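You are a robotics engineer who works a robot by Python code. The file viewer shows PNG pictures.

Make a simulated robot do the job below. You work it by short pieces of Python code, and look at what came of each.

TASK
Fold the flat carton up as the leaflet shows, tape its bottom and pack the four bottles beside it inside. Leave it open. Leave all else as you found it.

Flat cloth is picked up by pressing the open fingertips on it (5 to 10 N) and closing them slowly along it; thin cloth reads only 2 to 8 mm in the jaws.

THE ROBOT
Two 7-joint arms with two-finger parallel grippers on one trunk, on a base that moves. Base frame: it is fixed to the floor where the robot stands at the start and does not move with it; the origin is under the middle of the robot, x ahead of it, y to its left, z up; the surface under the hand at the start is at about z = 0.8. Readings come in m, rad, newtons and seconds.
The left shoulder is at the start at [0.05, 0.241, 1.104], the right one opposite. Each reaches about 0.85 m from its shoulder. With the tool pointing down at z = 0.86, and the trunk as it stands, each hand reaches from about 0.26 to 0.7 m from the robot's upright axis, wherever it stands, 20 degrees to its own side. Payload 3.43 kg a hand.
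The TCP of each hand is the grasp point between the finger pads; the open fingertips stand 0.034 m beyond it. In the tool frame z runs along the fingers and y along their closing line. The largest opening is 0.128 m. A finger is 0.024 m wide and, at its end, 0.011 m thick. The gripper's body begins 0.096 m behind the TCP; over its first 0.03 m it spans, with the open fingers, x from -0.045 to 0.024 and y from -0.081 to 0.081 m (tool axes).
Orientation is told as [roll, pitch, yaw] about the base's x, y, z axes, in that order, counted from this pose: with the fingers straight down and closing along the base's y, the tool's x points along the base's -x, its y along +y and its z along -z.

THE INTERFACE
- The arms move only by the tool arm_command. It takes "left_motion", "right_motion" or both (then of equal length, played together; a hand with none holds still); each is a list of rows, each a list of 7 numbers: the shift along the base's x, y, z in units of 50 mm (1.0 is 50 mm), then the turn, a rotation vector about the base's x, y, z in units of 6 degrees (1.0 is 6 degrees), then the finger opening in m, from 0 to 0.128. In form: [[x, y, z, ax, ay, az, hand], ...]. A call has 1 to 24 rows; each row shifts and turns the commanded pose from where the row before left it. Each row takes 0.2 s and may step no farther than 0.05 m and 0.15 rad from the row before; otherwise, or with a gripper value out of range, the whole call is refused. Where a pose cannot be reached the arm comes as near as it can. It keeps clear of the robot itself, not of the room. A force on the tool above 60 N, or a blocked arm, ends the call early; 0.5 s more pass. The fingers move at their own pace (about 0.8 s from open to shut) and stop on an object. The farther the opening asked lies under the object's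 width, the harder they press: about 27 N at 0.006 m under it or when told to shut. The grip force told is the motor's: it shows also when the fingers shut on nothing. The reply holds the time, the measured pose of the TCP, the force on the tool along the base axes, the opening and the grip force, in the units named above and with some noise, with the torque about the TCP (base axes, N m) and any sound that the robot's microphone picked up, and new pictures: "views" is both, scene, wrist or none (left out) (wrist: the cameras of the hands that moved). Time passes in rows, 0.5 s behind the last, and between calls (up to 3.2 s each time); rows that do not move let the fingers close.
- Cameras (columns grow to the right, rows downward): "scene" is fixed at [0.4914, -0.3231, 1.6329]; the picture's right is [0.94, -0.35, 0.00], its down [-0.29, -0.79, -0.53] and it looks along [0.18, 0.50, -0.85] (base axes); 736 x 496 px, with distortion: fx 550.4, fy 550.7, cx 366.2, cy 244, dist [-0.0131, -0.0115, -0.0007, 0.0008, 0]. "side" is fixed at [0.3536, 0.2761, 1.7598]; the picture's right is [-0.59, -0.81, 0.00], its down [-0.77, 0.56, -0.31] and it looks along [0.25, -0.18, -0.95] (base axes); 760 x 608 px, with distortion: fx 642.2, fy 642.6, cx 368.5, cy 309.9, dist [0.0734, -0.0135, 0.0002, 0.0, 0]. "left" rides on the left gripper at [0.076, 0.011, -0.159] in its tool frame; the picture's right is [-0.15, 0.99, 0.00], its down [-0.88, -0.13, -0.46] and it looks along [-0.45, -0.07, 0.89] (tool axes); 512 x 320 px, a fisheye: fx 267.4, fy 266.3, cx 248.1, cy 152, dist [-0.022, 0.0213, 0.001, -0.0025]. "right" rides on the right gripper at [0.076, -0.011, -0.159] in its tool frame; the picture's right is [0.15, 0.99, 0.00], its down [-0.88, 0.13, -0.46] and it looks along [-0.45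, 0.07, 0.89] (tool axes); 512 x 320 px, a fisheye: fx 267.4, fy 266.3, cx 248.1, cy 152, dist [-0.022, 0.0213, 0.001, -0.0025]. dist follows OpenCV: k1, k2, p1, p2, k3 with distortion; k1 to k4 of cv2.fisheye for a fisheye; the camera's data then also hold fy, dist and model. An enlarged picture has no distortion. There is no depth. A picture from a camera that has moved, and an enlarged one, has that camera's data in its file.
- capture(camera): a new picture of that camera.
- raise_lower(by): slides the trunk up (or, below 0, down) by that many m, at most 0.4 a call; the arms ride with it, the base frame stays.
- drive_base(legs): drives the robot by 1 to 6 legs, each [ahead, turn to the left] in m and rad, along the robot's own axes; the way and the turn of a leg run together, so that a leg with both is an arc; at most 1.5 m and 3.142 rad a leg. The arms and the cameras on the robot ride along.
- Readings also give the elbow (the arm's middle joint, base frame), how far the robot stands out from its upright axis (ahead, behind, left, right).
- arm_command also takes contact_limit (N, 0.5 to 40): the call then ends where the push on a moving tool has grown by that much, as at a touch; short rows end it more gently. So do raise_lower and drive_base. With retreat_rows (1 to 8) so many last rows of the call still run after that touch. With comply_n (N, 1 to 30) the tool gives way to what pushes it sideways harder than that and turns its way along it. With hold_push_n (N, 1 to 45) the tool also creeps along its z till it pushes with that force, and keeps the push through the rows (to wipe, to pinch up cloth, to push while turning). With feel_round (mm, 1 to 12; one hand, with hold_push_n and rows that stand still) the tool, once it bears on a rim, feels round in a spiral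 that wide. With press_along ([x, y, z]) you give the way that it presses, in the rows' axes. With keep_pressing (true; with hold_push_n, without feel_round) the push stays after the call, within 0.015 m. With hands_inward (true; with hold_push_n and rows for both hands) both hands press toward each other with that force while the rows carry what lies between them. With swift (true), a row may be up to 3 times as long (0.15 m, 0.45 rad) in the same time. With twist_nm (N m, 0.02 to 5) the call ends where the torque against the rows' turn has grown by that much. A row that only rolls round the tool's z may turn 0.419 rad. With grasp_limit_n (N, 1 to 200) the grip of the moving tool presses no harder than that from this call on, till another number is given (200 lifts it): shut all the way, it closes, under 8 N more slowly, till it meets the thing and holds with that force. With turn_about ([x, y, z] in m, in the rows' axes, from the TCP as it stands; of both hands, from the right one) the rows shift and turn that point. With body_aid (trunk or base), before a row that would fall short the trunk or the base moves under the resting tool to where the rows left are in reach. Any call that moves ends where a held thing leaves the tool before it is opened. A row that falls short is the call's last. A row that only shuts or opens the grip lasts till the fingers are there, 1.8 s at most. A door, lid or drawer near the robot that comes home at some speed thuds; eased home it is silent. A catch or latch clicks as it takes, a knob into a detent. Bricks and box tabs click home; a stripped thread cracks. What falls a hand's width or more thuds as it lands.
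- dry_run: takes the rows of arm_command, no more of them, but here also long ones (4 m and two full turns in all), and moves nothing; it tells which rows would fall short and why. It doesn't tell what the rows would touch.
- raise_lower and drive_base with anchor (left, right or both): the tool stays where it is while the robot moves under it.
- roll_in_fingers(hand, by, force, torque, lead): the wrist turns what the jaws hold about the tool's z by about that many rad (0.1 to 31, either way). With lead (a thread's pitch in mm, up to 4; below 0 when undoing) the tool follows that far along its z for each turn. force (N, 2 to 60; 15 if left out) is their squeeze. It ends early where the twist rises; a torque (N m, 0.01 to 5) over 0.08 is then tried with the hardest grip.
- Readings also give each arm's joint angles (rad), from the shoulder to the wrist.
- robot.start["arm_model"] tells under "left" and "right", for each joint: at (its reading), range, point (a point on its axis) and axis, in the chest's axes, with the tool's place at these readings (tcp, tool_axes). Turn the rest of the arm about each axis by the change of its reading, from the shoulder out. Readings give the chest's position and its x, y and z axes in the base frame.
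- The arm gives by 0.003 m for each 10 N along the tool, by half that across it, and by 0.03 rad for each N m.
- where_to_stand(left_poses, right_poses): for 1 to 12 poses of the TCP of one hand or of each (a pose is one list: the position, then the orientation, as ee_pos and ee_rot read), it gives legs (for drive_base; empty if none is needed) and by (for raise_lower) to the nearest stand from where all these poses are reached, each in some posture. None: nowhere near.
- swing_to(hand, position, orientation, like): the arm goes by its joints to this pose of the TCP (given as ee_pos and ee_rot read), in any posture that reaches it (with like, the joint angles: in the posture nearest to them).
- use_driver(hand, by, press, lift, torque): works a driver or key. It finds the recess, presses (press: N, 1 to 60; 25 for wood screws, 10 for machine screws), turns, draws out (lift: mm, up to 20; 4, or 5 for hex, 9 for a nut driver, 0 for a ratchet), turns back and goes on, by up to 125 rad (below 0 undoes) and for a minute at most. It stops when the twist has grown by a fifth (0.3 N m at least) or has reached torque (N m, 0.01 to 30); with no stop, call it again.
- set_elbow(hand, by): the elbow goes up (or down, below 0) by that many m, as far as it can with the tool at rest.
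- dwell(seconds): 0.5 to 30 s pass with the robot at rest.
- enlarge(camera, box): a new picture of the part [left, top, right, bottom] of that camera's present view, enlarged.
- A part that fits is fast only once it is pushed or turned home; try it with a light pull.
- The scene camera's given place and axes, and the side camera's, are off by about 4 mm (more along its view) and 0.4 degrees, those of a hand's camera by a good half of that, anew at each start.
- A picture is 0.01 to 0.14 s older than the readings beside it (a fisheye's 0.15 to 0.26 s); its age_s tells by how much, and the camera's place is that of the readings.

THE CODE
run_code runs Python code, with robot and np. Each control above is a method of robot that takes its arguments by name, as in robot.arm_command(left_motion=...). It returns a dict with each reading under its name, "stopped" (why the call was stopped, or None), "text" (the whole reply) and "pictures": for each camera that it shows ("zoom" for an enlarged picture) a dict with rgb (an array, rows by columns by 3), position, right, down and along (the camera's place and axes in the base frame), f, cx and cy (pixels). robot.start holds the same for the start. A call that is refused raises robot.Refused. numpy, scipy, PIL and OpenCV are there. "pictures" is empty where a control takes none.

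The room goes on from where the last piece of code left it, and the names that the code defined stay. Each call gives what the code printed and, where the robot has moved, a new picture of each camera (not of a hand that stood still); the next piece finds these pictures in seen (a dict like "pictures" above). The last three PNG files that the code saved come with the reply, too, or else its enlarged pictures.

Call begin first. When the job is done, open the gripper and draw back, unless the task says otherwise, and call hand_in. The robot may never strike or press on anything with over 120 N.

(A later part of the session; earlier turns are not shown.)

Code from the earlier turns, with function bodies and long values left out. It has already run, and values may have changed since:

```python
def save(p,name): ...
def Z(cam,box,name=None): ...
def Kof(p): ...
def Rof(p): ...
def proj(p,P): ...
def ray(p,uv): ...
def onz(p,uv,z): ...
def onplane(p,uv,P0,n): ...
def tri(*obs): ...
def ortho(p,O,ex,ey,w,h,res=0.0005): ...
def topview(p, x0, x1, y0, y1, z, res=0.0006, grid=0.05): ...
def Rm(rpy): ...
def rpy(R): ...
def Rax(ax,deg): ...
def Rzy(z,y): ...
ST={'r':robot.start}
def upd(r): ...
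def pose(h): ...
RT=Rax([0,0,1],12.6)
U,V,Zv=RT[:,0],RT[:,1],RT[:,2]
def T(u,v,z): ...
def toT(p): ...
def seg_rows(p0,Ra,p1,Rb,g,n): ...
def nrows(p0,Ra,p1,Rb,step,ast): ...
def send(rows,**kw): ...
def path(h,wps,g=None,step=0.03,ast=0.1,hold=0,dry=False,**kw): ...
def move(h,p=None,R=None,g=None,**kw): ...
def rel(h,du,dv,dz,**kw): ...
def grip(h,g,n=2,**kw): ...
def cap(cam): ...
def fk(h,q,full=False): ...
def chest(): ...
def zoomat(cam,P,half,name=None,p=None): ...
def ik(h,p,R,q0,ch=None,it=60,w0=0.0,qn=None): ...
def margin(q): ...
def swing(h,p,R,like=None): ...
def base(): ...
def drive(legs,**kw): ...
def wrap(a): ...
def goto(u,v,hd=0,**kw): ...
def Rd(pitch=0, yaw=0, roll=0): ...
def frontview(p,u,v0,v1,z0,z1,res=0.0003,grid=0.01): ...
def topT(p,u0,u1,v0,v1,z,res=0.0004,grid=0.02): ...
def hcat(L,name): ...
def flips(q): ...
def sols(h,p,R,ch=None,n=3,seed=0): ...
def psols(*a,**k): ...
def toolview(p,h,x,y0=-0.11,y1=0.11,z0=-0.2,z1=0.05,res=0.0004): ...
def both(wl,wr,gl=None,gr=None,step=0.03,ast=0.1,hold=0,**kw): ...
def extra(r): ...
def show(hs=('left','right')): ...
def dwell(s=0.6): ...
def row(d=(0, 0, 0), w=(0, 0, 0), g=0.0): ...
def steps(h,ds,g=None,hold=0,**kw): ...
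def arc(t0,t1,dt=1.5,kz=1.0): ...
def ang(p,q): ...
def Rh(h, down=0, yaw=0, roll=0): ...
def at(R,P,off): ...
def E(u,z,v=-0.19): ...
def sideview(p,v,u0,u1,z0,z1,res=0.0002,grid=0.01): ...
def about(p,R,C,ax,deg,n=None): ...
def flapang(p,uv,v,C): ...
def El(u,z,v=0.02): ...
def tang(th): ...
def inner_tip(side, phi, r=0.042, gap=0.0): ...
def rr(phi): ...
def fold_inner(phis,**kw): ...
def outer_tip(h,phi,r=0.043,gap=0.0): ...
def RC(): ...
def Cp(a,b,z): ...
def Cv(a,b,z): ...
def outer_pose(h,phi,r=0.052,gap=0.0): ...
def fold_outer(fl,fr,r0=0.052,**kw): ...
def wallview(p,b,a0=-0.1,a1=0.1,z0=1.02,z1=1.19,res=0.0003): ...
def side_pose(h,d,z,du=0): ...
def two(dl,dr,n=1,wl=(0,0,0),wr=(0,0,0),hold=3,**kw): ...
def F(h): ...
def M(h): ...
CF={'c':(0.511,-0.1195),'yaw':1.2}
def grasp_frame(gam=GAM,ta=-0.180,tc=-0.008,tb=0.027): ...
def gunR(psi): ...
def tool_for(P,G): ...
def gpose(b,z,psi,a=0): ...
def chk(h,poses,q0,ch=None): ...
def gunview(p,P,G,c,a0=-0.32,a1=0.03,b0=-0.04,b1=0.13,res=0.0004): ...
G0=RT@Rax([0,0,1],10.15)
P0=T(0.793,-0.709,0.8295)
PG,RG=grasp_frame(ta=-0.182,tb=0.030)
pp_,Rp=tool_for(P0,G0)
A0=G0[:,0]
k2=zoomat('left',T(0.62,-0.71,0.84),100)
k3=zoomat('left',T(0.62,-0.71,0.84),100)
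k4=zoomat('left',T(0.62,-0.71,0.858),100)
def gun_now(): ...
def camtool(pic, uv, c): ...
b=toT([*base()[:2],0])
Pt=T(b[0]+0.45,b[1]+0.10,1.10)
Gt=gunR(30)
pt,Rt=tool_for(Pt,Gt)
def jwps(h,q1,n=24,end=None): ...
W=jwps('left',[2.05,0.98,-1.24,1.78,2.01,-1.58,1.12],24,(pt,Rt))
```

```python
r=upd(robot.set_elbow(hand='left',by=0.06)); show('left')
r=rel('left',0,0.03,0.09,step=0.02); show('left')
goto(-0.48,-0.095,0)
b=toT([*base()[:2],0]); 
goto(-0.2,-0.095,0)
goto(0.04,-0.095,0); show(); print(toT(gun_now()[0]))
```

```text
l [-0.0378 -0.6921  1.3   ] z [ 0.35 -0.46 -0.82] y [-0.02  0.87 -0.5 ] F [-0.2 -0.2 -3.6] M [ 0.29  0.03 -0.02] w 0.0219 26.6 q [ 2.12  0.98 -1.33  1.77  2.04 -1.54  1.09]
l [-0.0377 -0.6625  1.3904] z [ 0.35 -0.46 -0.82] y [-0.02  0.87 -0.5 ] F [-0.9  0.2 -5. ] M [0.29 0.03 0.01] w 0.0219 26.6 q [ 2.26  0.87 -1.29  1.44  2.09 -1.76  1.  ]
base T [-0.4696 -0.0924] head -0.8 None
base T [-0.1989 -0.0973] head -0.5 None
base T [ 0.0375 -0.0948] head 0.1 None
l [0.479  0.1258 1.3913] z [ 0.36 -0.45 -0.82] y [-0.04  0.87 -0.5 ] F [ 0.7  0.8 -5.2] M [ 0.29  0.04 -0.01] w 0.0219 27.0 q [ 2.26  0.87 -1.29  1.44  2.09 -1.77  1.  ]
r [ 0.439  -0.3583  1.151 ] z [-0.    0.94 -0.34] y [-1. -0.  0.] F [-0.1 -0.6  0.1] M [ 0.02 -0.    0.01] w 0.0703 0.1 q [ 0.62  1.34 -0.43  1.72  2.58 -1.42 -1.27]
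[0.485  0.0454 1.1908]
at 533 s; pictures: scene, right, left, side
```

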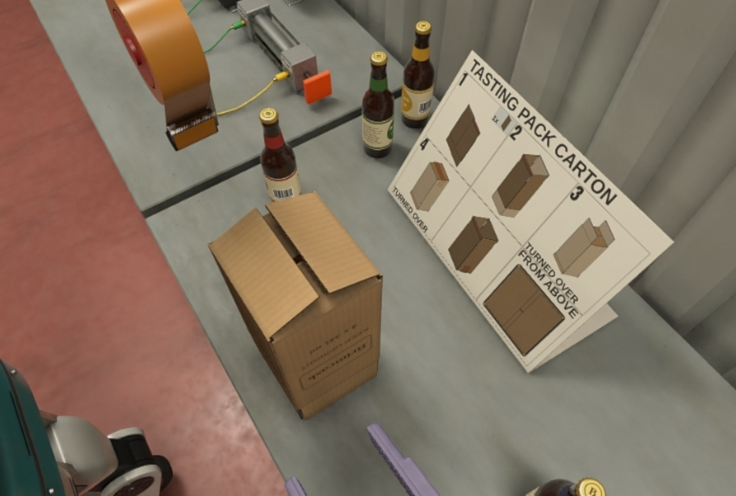

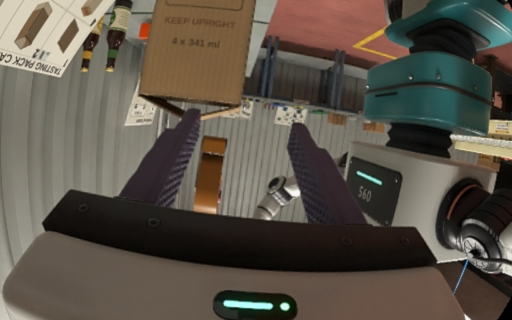

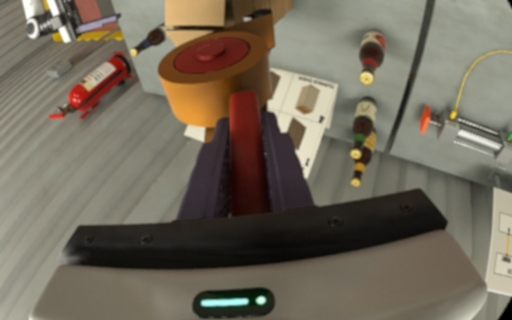

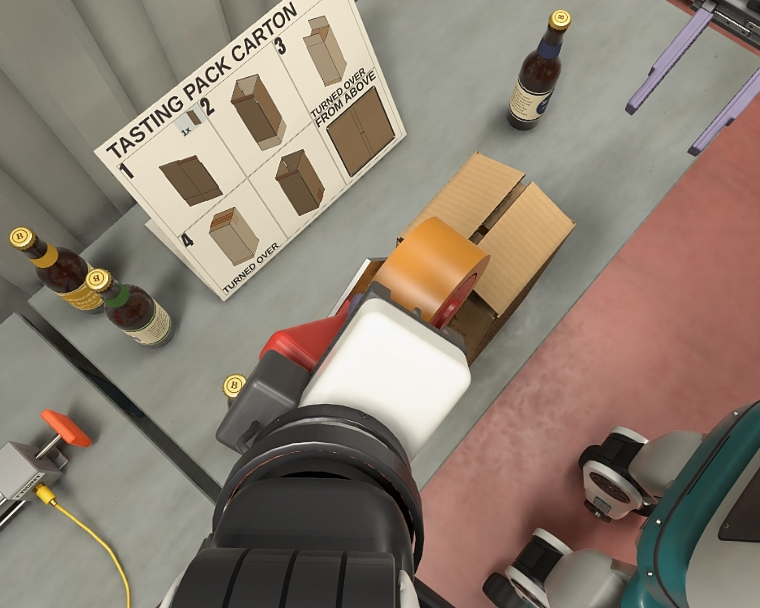

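```python
r=both([gpose(-0.02,1.20,25),gpose(-0.06,1.175,18)],[(Cp(0,-0.22,1.15),Rd(70,91.2)),(Cp(0,-0.20,1.15),Rd(70,91.2))],gr=0.076,step=0.015,hold=3); show()
P,G=gun_now(); print('roller model',toT(P))
m1=zoomat('right',P,70); m2=zoomat('scene',P,110); m3=zoomat('side',P,90)
hcat([m1['rgb'],m2['rgb']],'a.png'); save(m3,'b.png')
hcat([wallview(m1,-0.07,-0.08,0.08,1.08,1.25),wallview(m2,-0.07,-0.08,0.08,1.08,1.25)],'c.png')
```

```text
l [ 0.5078 -0.1428  1.3868] z [ 0.35 -0.29 -0.89] y [-0.02  0.95 -0.31] F [ 1.1 -0.3 -4.4] M [ 0.23  0.03 -0.03] w 0.0219 27.0 q [ 2.32  0.07 -1.39  1.    1.95 -1.69  1.17]
r [ 0.5158 -0.3196  1.1486] z [-0.02  0.94 -0.34] y [-1.   -0.02  0.  ] F [-0.3  0.2  0.6] M [ 0.01 -0.   -0.02] w 0.0766 0.1 q [ 0.92  0.99 -0.55  1.48  2.33 -1.52 -1.13]
roller model [ 0.5121 -0.1809  1.1742]
at 538 s; pictures: scene, right, left, side, a.png, b.png, c.png
```

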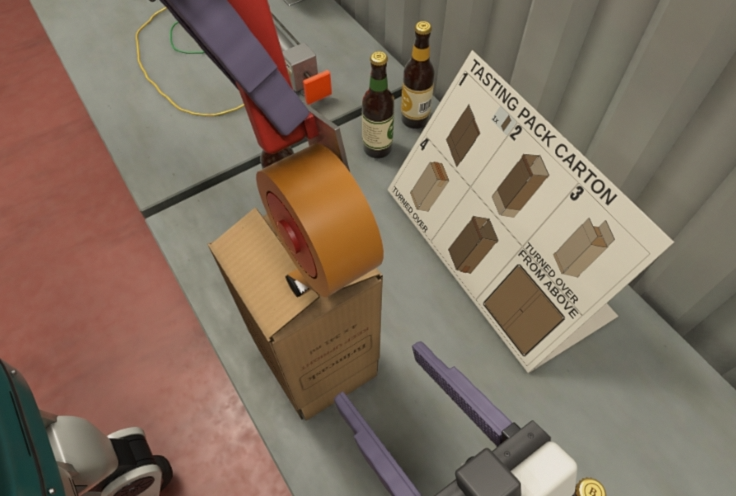

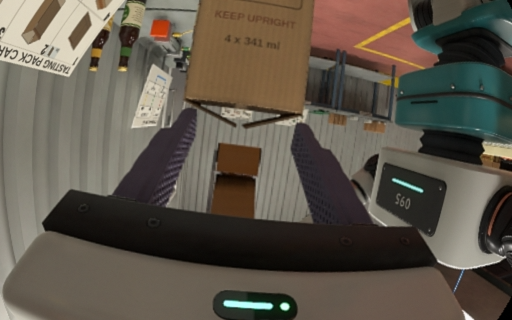

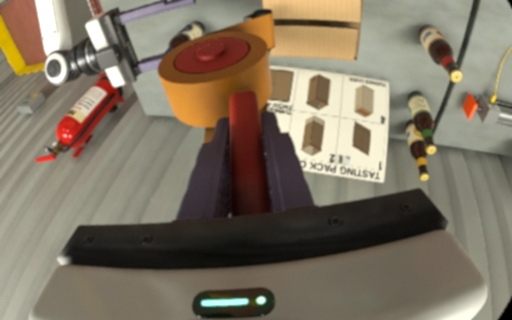

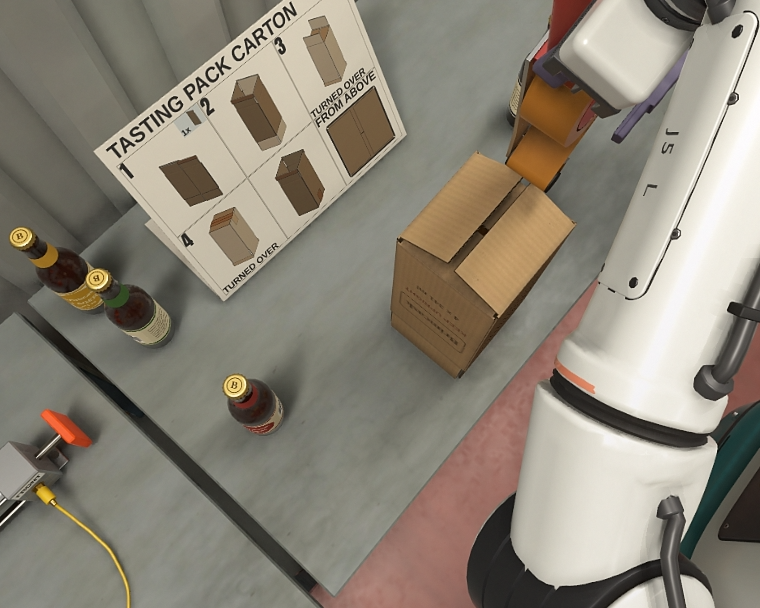

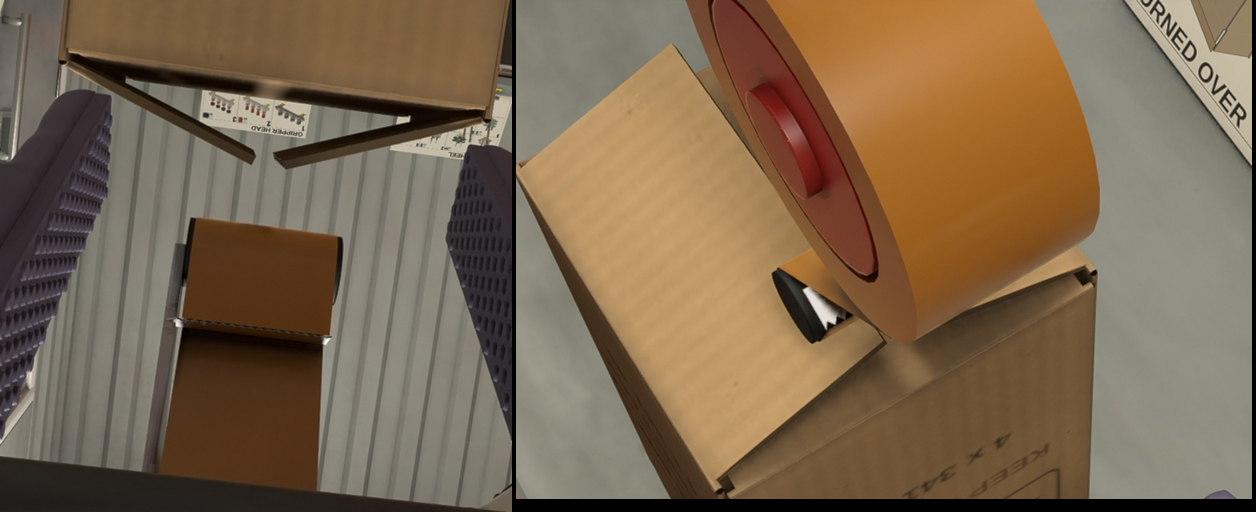

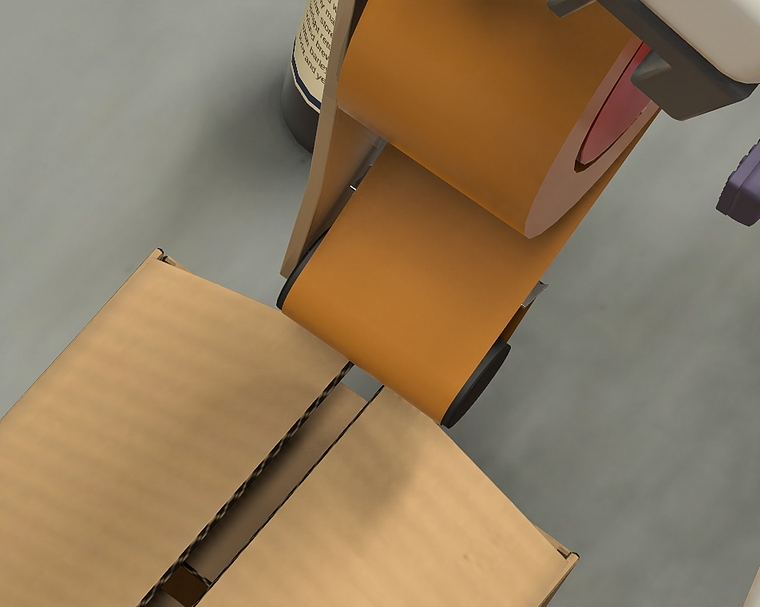

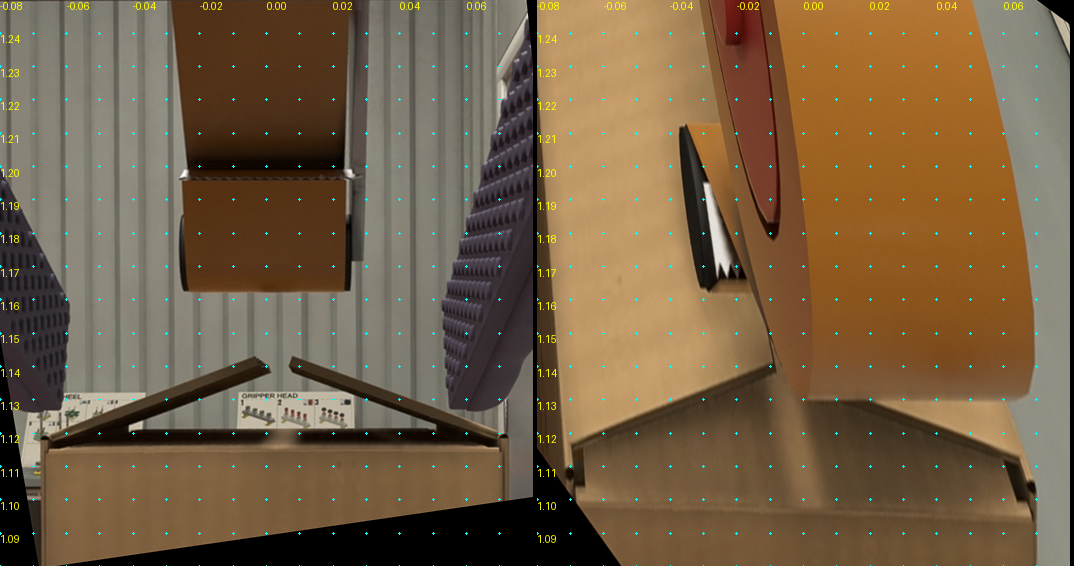

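```python
def toC(p): return RC().T@(np.array(p)-T(*CF['c'],0))
Pr,e=tri((m2,(281,305)),(m3,(478,385))); print('roller end',toC(Pr),e,'model',toC(P+G[:,2]*0.026))
for k,s,t in [('near-right corner',(718-516,490),(576,556)),('far-right corner',(1094-516,272),(160,251)),('near flap tip',(885-516,342),(383,385))]:
    Q,e=tri((m2,s),(m3,t)); print(k,toC(Q),e)
r=move('left',*gpose(0.03,1.20,25,0.0025),step=0.02)
RH=Rd(88.5,91.2)
def hold_pose(z,over=0.022): return Cp(0,-0.068+over,z+0.012)-RH[:,2]*0.034
r=path('right',[(hold_pose(1.16,-0.03),RH),(hold_pose(1.145),RH)],step=0.015,hold=2); show('right')
m4=zoomat('right',Cp(0,-0.07,1.12),100); m5=zoomat('scene',Cp(0,-0.05,1.12),110)
hcat([wallview(m4,-0.068,-0.08,0.08,1.06,1.19),m5['rgb']],'a.png')
```

```text
roller end [-0.0298 -0.0603  1.1701] [0.0003, 0.0003] model [-0.0262 -0.0614  1.1742]
near-right corner [-0.0714 -0.0718  1.1132] [0.0005, 0.0005]
far-right corner [ 0.0657 -0.074   1.1135] [0.0003, 0.0003]
near flap tip [-0.0074 -0.0673  1.134 ] [0.0003, 0.0003]
r [ 0.5113 -0.1995  1.1592] z [-0.02  1.   -0.03] y [-1.   -0.02  0.  ] F [-0.2  0.4  0.1] M [-0.01 -0.02  0.  ] w 0.0766 0.0 q [ 0.76  0.8  -0.55  1.66  2.41 -1.16 -1.16]
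at 542 s; pictures: scene, right, left, side, a.png
```

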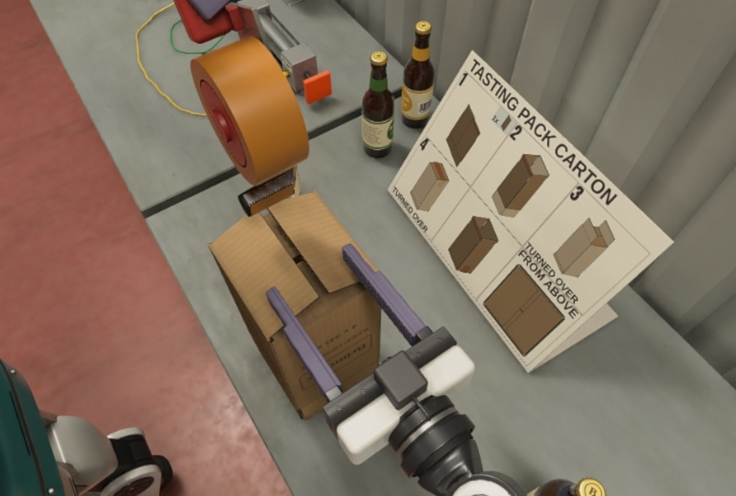

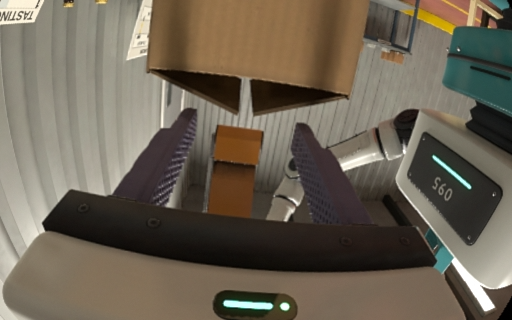

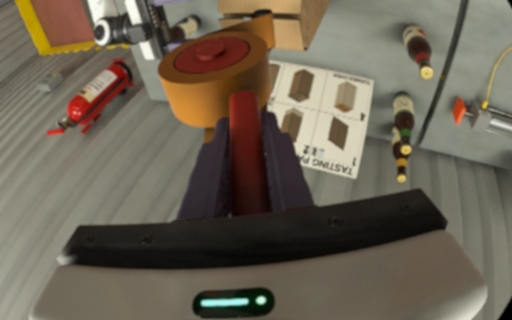

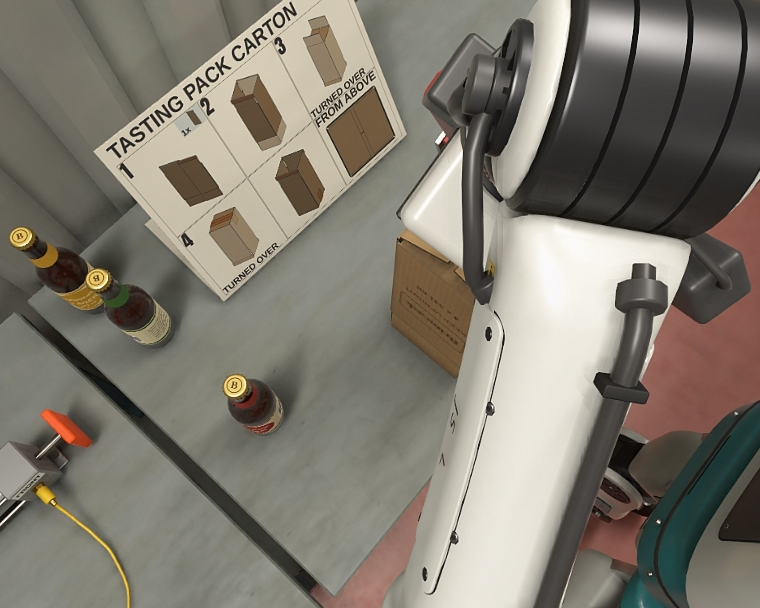

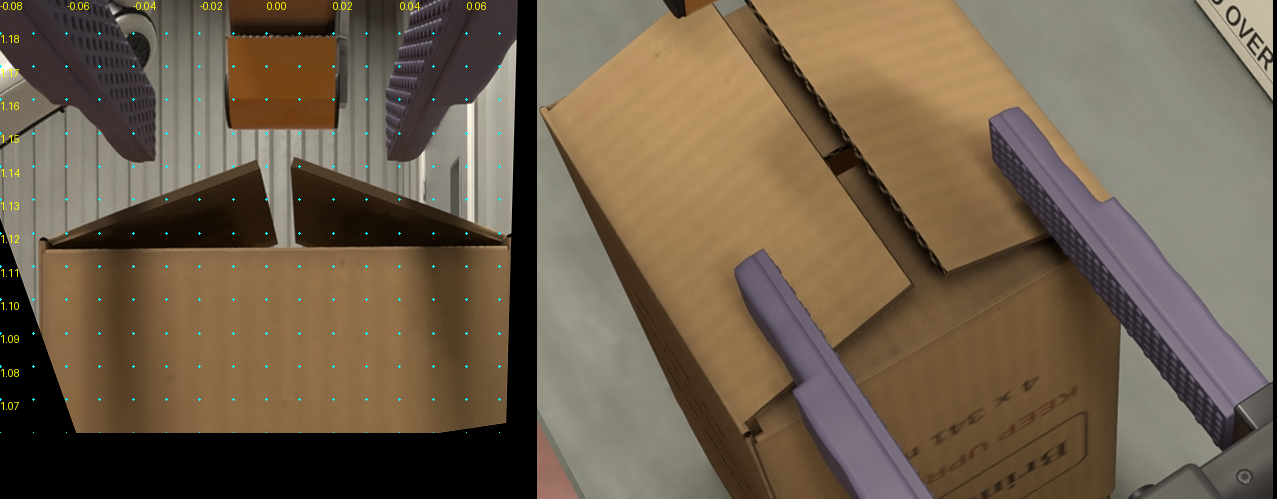

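```python
r=steps('right',[(0.0005,0,-0.004)]*4+[(0,0,-0.002)]*5,hold=3); show('right')
for i in range(8):
    r=steps('right',[(0,0,-0.001)]*2,hold=3); print(toC(pose('right')[0]).round(4),F('right').round(1),M('right').round(2),r['right_grip_width'])
    if F('right')[2]>12: break
m4=zoomat('right',Cp(0,-0.07,1.12),100); m5=zoomat('scene',Cp(0,-0.05,1.05),130)
hcat([wallview(m4,-0.068,-0.08,0.08,1.06,1.19),m5['rgb']],'a.png')
```

```text
r [ 0.5132 -0.2003  1.1354] z [-0.02  1.   -0.02] y [-1.   -0.02 -0.  ] F [-0.  -0.5  5. ] M [0.13 0.03 0.  ] w 0.0759 0.1 q [ 0.71  0.78 -0.54  1.62  2.4  -1.18 -1.22]
[ 0.0009 -0.0814  1.1338] [ 0.7 -0.5  5.3] [ 0.18 -0.01 -0.03] 0.0759
[ 0.0008 -0.08    1.13  ] [ 0.9 -1.   5.8] [ 0.25 -0.    0.02] 0.0757
[ 0.0004 -0.0814  1.1288] [0.4 0.  7.4] [ 0.25 -0.04  0.02] 0.0756
[-0.0001 -0.0813  1.1284] [-0.  -0.6  8.3] [0.26 0.05 0.02] 0.0763
[-0.0002 -0.0814  1.1281] [ 0.7 -0.1 12.3] [0.36 0.13 0.01] 0.0764
at 550 s; pictures: scene, right, side, a.png
```

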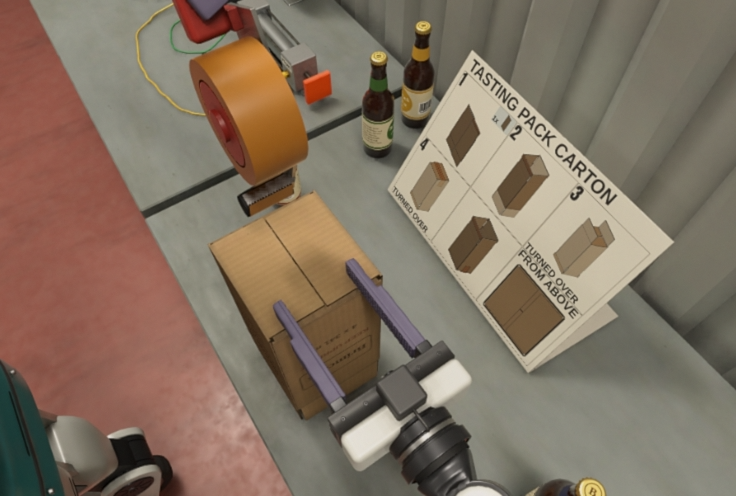

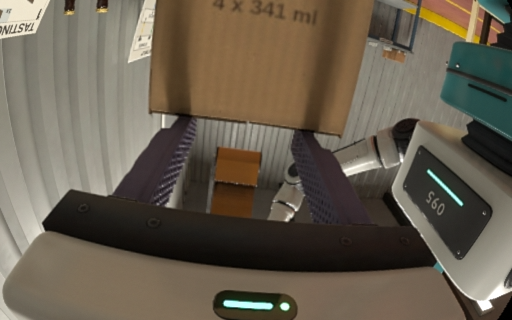

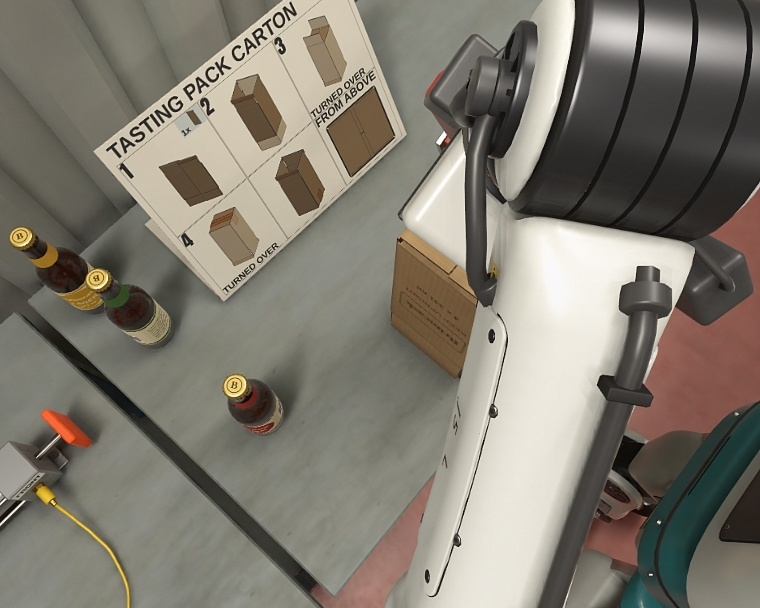

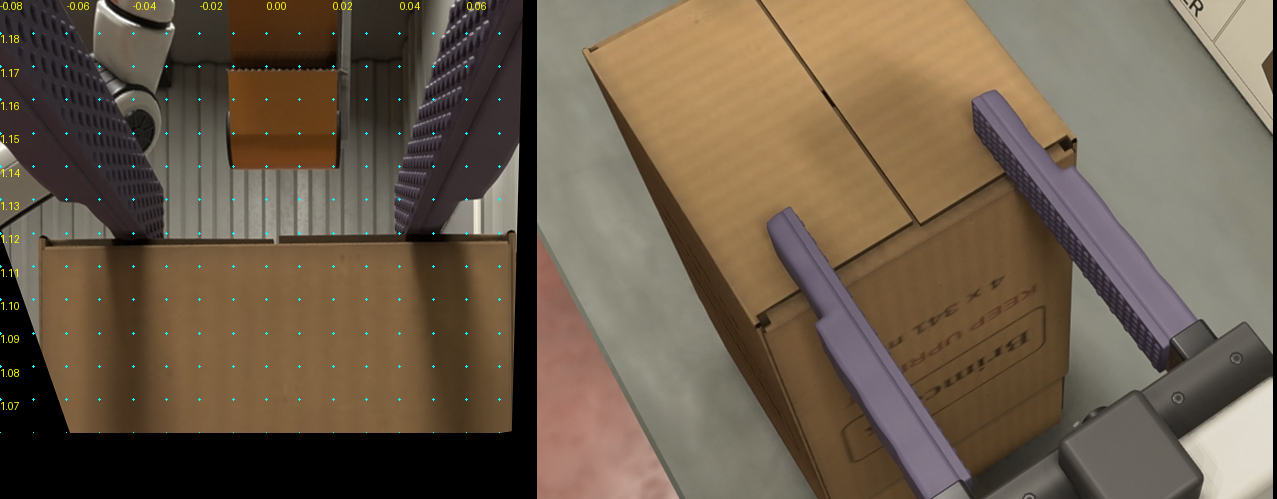

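```python
AOFF=0.0025
def gstate(tag=''):
    P,G=gun_now(); a=RC().T@G[:,0]; psi=np.degrees(np.arctan2(-a[1],-a[2])); f=RC().T@np.array(ST['r']['left_wrist_force'])-np.array([0,0,-4.15])
    print(tag,'roller',toC(P).round(4),'psi %.1f'%psi,'tilt %.1f'%np.degrees(a[0]),'F',f.round(1),'M',M('left').round(2),'w',ST['r']['left_grip_width'],'| R',F('right').round(1),toC(pose('right')[0]).round(4))
    return toC(P),psi,f
r=path('left',[gpose(-0.089,1.18,14.5,AOFF),gpose(-0.089,1.14,14.5,AOFF)],step=0.012,hold=3); gstate()
r=path('left',[gpose(-0.089,1.10,14.5,AOFF)],step=0.005,hold=3,contact_limit=4); gstate()
m4=zoomat('right',Cp(0,-0.07,1.11),100); m5=zoomat('scene',Cp(0,-0.12,1.15),130); m6=zoomat('left',gun_now()[0],60)
hcat([wallview(m4,-0.086,-0.08,0.08,1.04,1.19),m5['rgb']],'a.png'); save(m6,'b.png')
```

```text
roller [ 0.0014 -0.0896  1.138 ] psi 14.6 tilt -0.3 F [-0.  -0.2  0.3] M [ 0.21  0.05 -0.01] w 0.0219 | R [ 0.6 -1.2 10.6] [-0.0003 -0.0813  1.1281]
 roller [ 0.0042 -0.09    1.1006] psi 14.7 tilt 0.1 F [-0.4 -1.2  0.4] M [ 0.05  0.04 -0.03] w 0.0219 | R [ 0.3 -0.1 11.6] [-0.0004 -0.0813  1.1281]
at 558 s; pictures: scene, left, side, a.png, b.png
```

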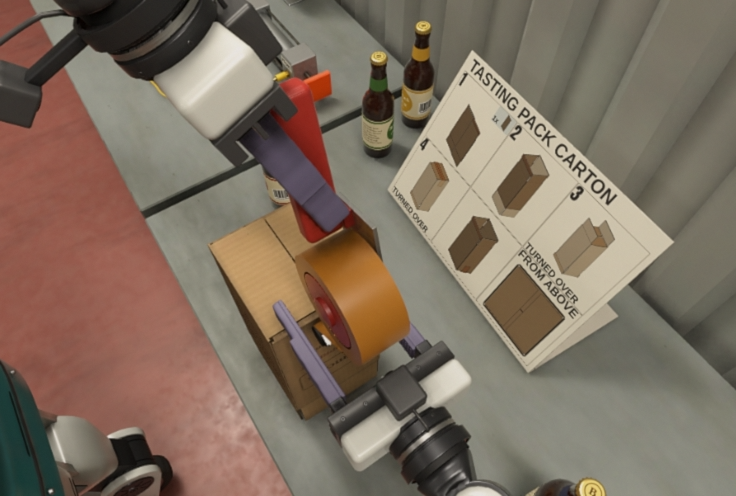

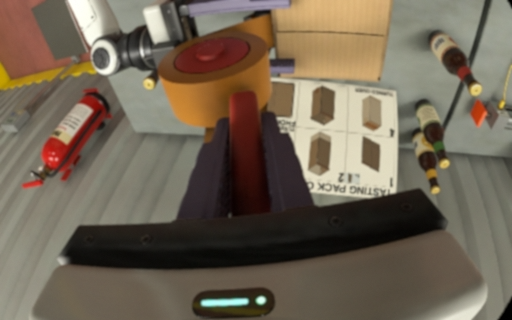

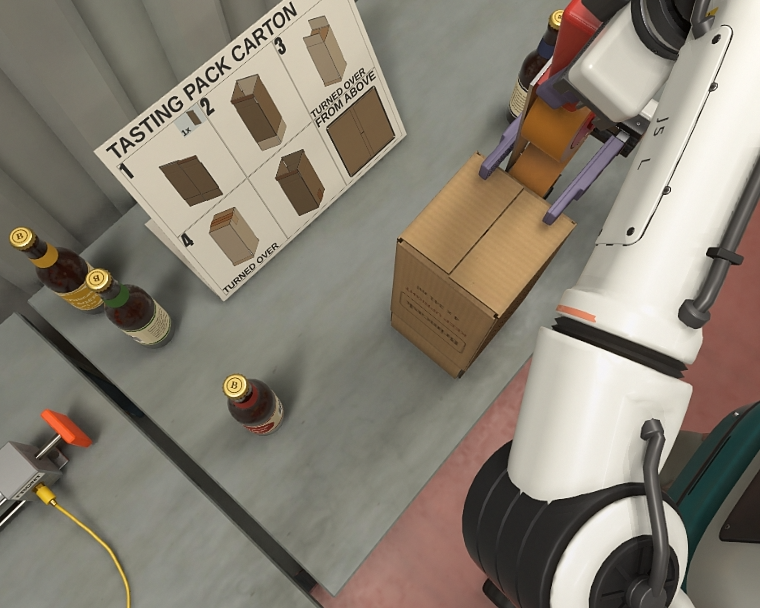

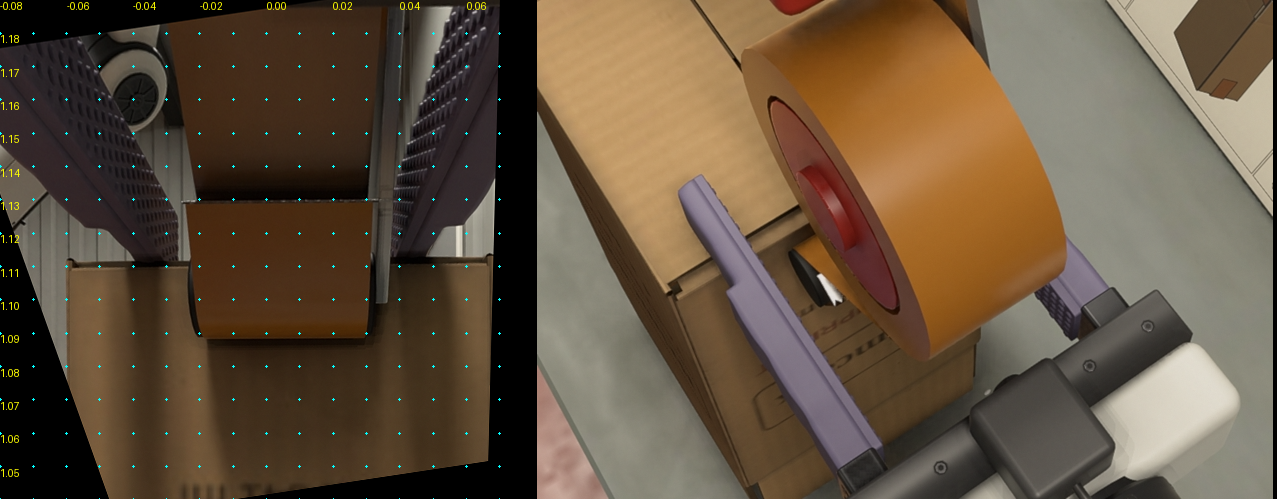

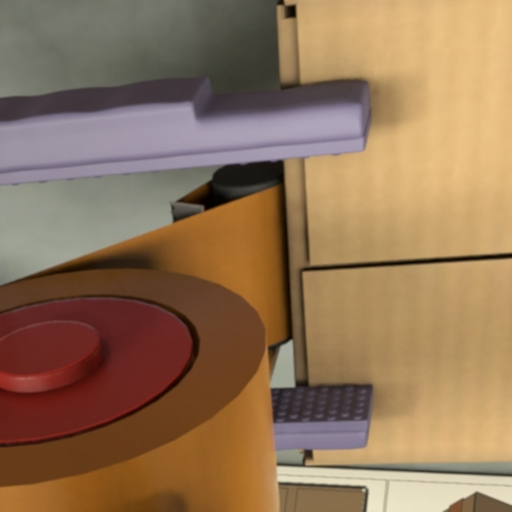

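```python
def csteps(h,ds,hold=0,g=None,**kw):
    # steps in the carton frame
    return steps(h,[toT(Cv(*d)) for d in ds],g=g,hold=hold,**kw)
r=csteps('left',[(-0.0007,-0.001,0)]*3,hold=3); gstate()
m4=zoomat('right',Cp(0,-0.07,1.10),70); m5=zoomat('scene',Cp(0,-0.085,1.10),45); m6=zoomat('left',gun_now()[0],45)
hcat([wallview(m4,-0.086,-0.06,0.06,1.05,1.15),m5['rgb'],m6['rgb']],'a.png')
```

```text
roller [ 0.0038 -0.0916  1.0999] psi 14.4 tilt 0.2 F [ 0.7 -0.3 -0. ] M [0.21 0.04 0.03] w 0.0219 | R [ 0.1  0.6 11.3] [-0.0004 -0.0813  1.1281]
at 559 s; pictures: scene, left, side, a.png
```

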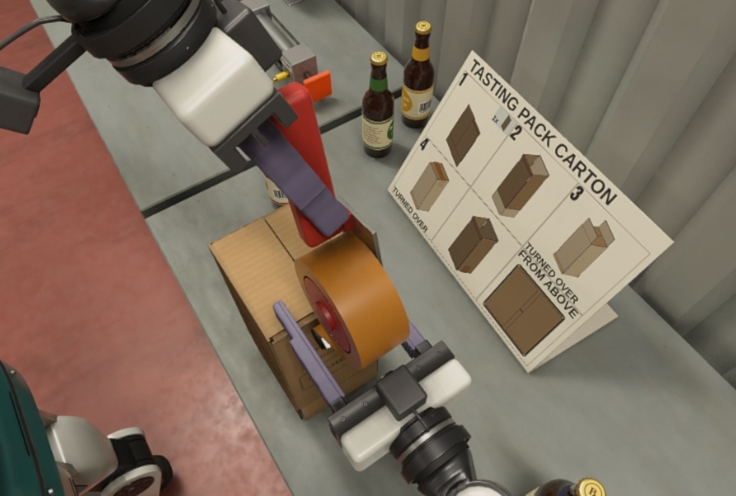

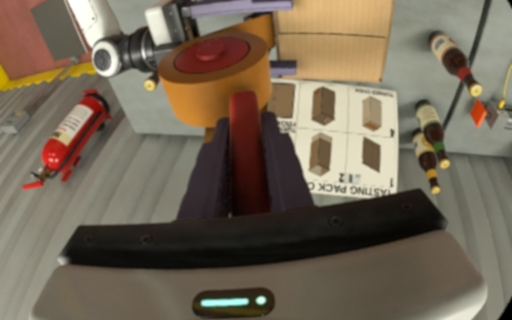

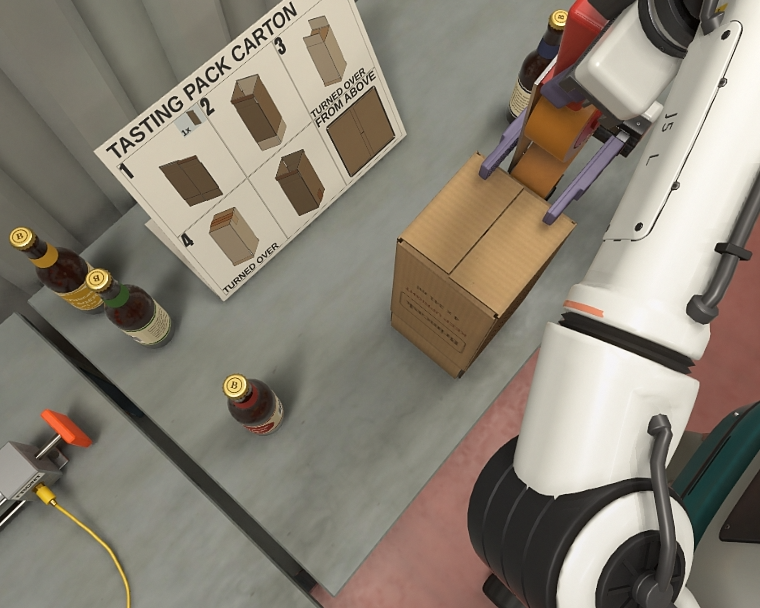

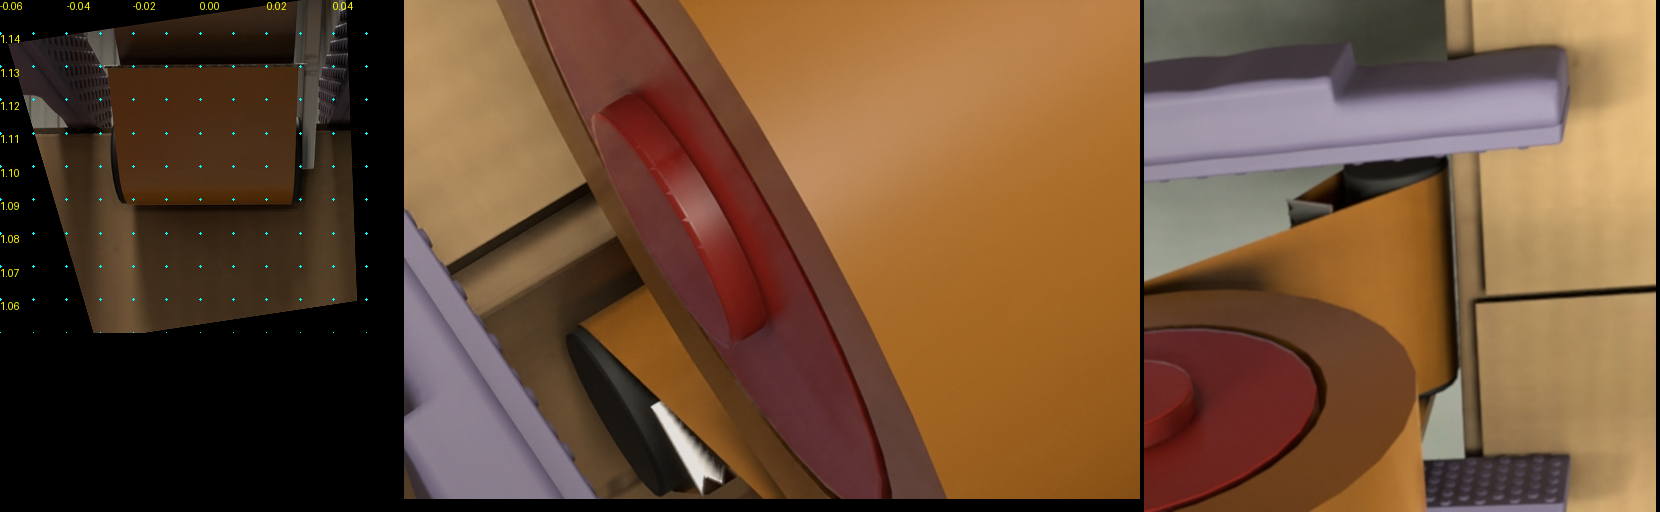

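```python
for i in range(3):
    r=csteps('left',[(0,-0.0001,-0.003)]*4,hold=3); gstate()
    if abs(M('left')[0]-0.21)>0.1: break
m4=zoomat('right',Cp(0,-0.07,1.08),90); m5=zoomat('scene',Cp(0,-0.13,1.13),110); m6=zoomat('left',gun_now()[0],45)
hcat([wallview(m4,-0.075,-0.06,0.06,1.02,1.14),m5['rgb'],m6['rgb']],'a.png')
```

```text
roller [ 0.0034 -0.0917  1.0885] psi 14.4 tilt 0.2 F [-0.7  0.5  0.1] M [0.16 0.03 0.02] w 0.0219 | R [ 0.7 -0.1 12.2] [-0.0004 -0.0813  1.1281]
 roller [ 0.0037 -0.0915  1.0785] psi 14.4 tilt 0.2 F [-0.1 -0.6 -0.2] M [0.2  0.03 0.  ] w 0.0219 | R [ 0.3 -0.5 11.2] [-0.0004 -0.0813  1.1281]
 roller [ 0.0036 -0.0906  1.0662] psi 14.4 tilt 0.2 F [0.3 0.5 0.7] M [ 0.18 -0.    0.01] w 0.0219 | R [ 0.7 -0.7 11.5] [-0.0004 -0.0813  1.1281]
at 564 s; pictures: scene, left, side, a.png
```

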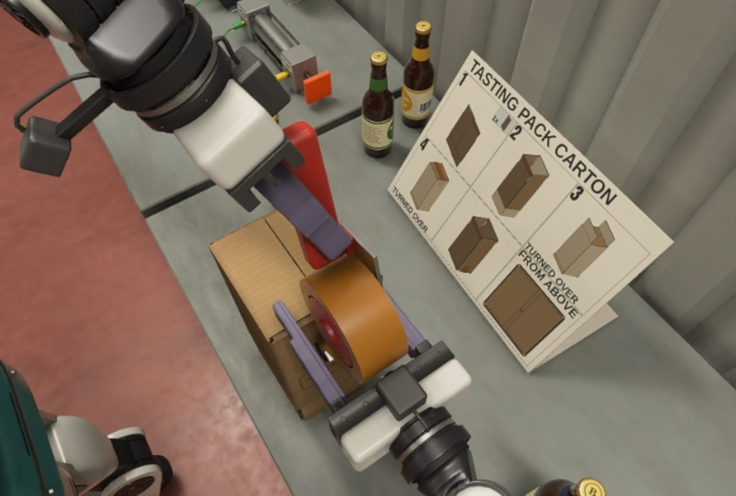

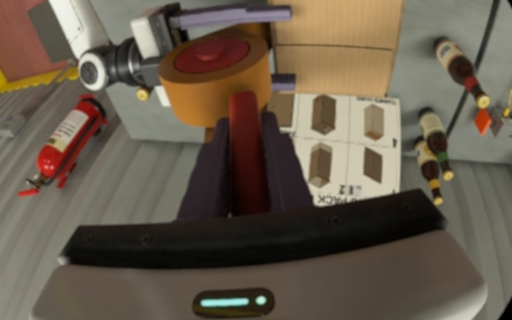

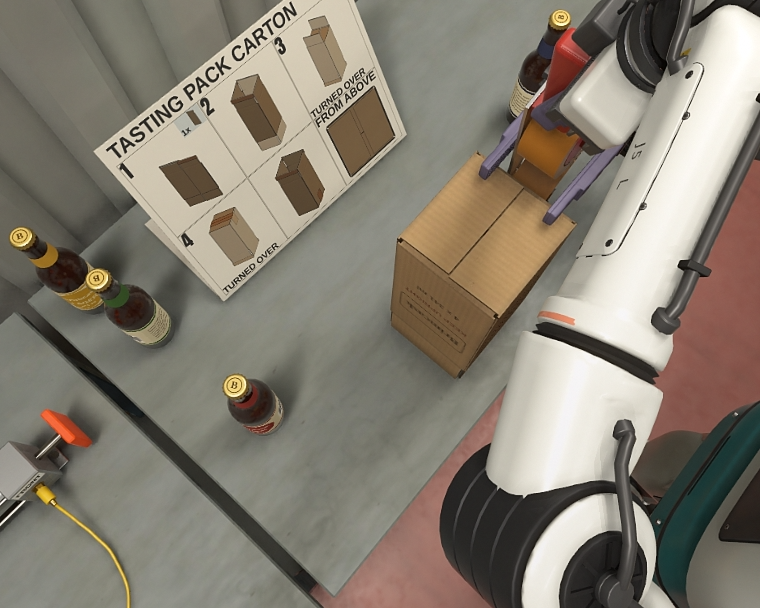

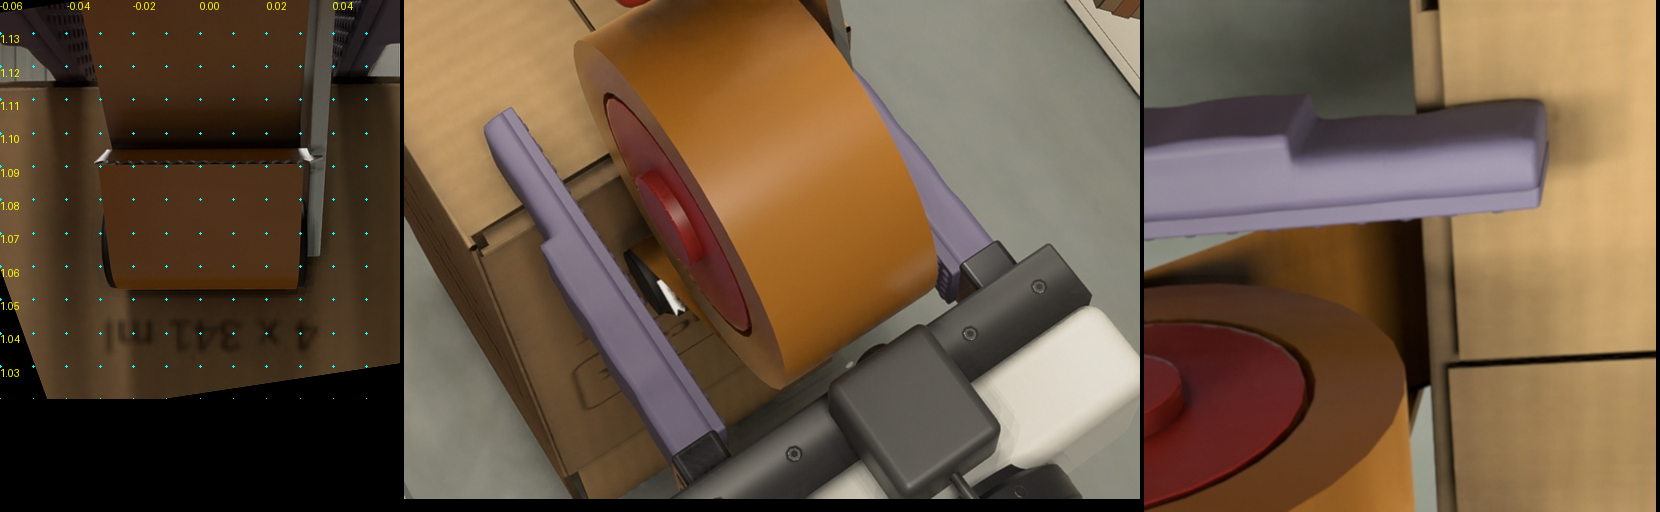

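```python
for i in range(7):
    r=csteps('left',[(0,0.001,0)]*2,hold=3); gstate()
    if M('left')[0]<-0.62: break
m4=zoomat('right',Cp(0,-0.07,1.08),90); m5=zoomat('scene',Cp(0,-0.09,1.08),50); m6=zoomat('left',gun_now()[0],45)
hcat([wallview(m4,-0.075,-0.06,0.06,1.02,1.14),m5['rgb'],m6['rgb']],'a.png')
```

```text
roller [ 0.0033 -0.0904  1.0643] psi 14.4 tilt 0.2 F [-0.2  0.5 -0. ] M [ 0.15 -0.    0.01] w 0.0219 | R [-0.1  0.2 10.7] [-0.0004 -0.0813  1.1281]
 roller [ 0.0035 -0.0883  1.0648] psi 14.4 tilt 0.2 F [-0.2  0.   0.9] M [ 0.16  0.02 -0.03] w 0.0219 | R [ 0.5 -0.2 11.5] [-0.0004 -0.0813  1.1281]
 roller [ 0.0041 -0.0891  1.0654] psi 15.0 tilt 0.4 F [-0.5 -2.5  0.3] M [-0.25  0.01 -0.09] w 0.0219 | R [ 0.9  1.1 10.9] [-0.0003 -0.0812  1.1281]
 roller [ 0.0027 -0.0899  1.0655] psi 15.5 tilt 0.2 F [-0.  -3.  -0.6] M [-0.46  0.07 -0.15] w 0.0219 | R [ 0.8  1.2 11.2] [-0.0003 -0.0811  1.1282]
 roller [ 0.0019 -0.0898  1.0662] psi 15.9 tilt 0.3 F [ 0.6 -5.3 -0.5] M [-0.68  0.02 -0.16] w 0.0219 | R [ 1.2  2.  11.8] [-0.0003 -0.081   1.1282]
at 569 s; pictures: scene, left, side, a.png
```

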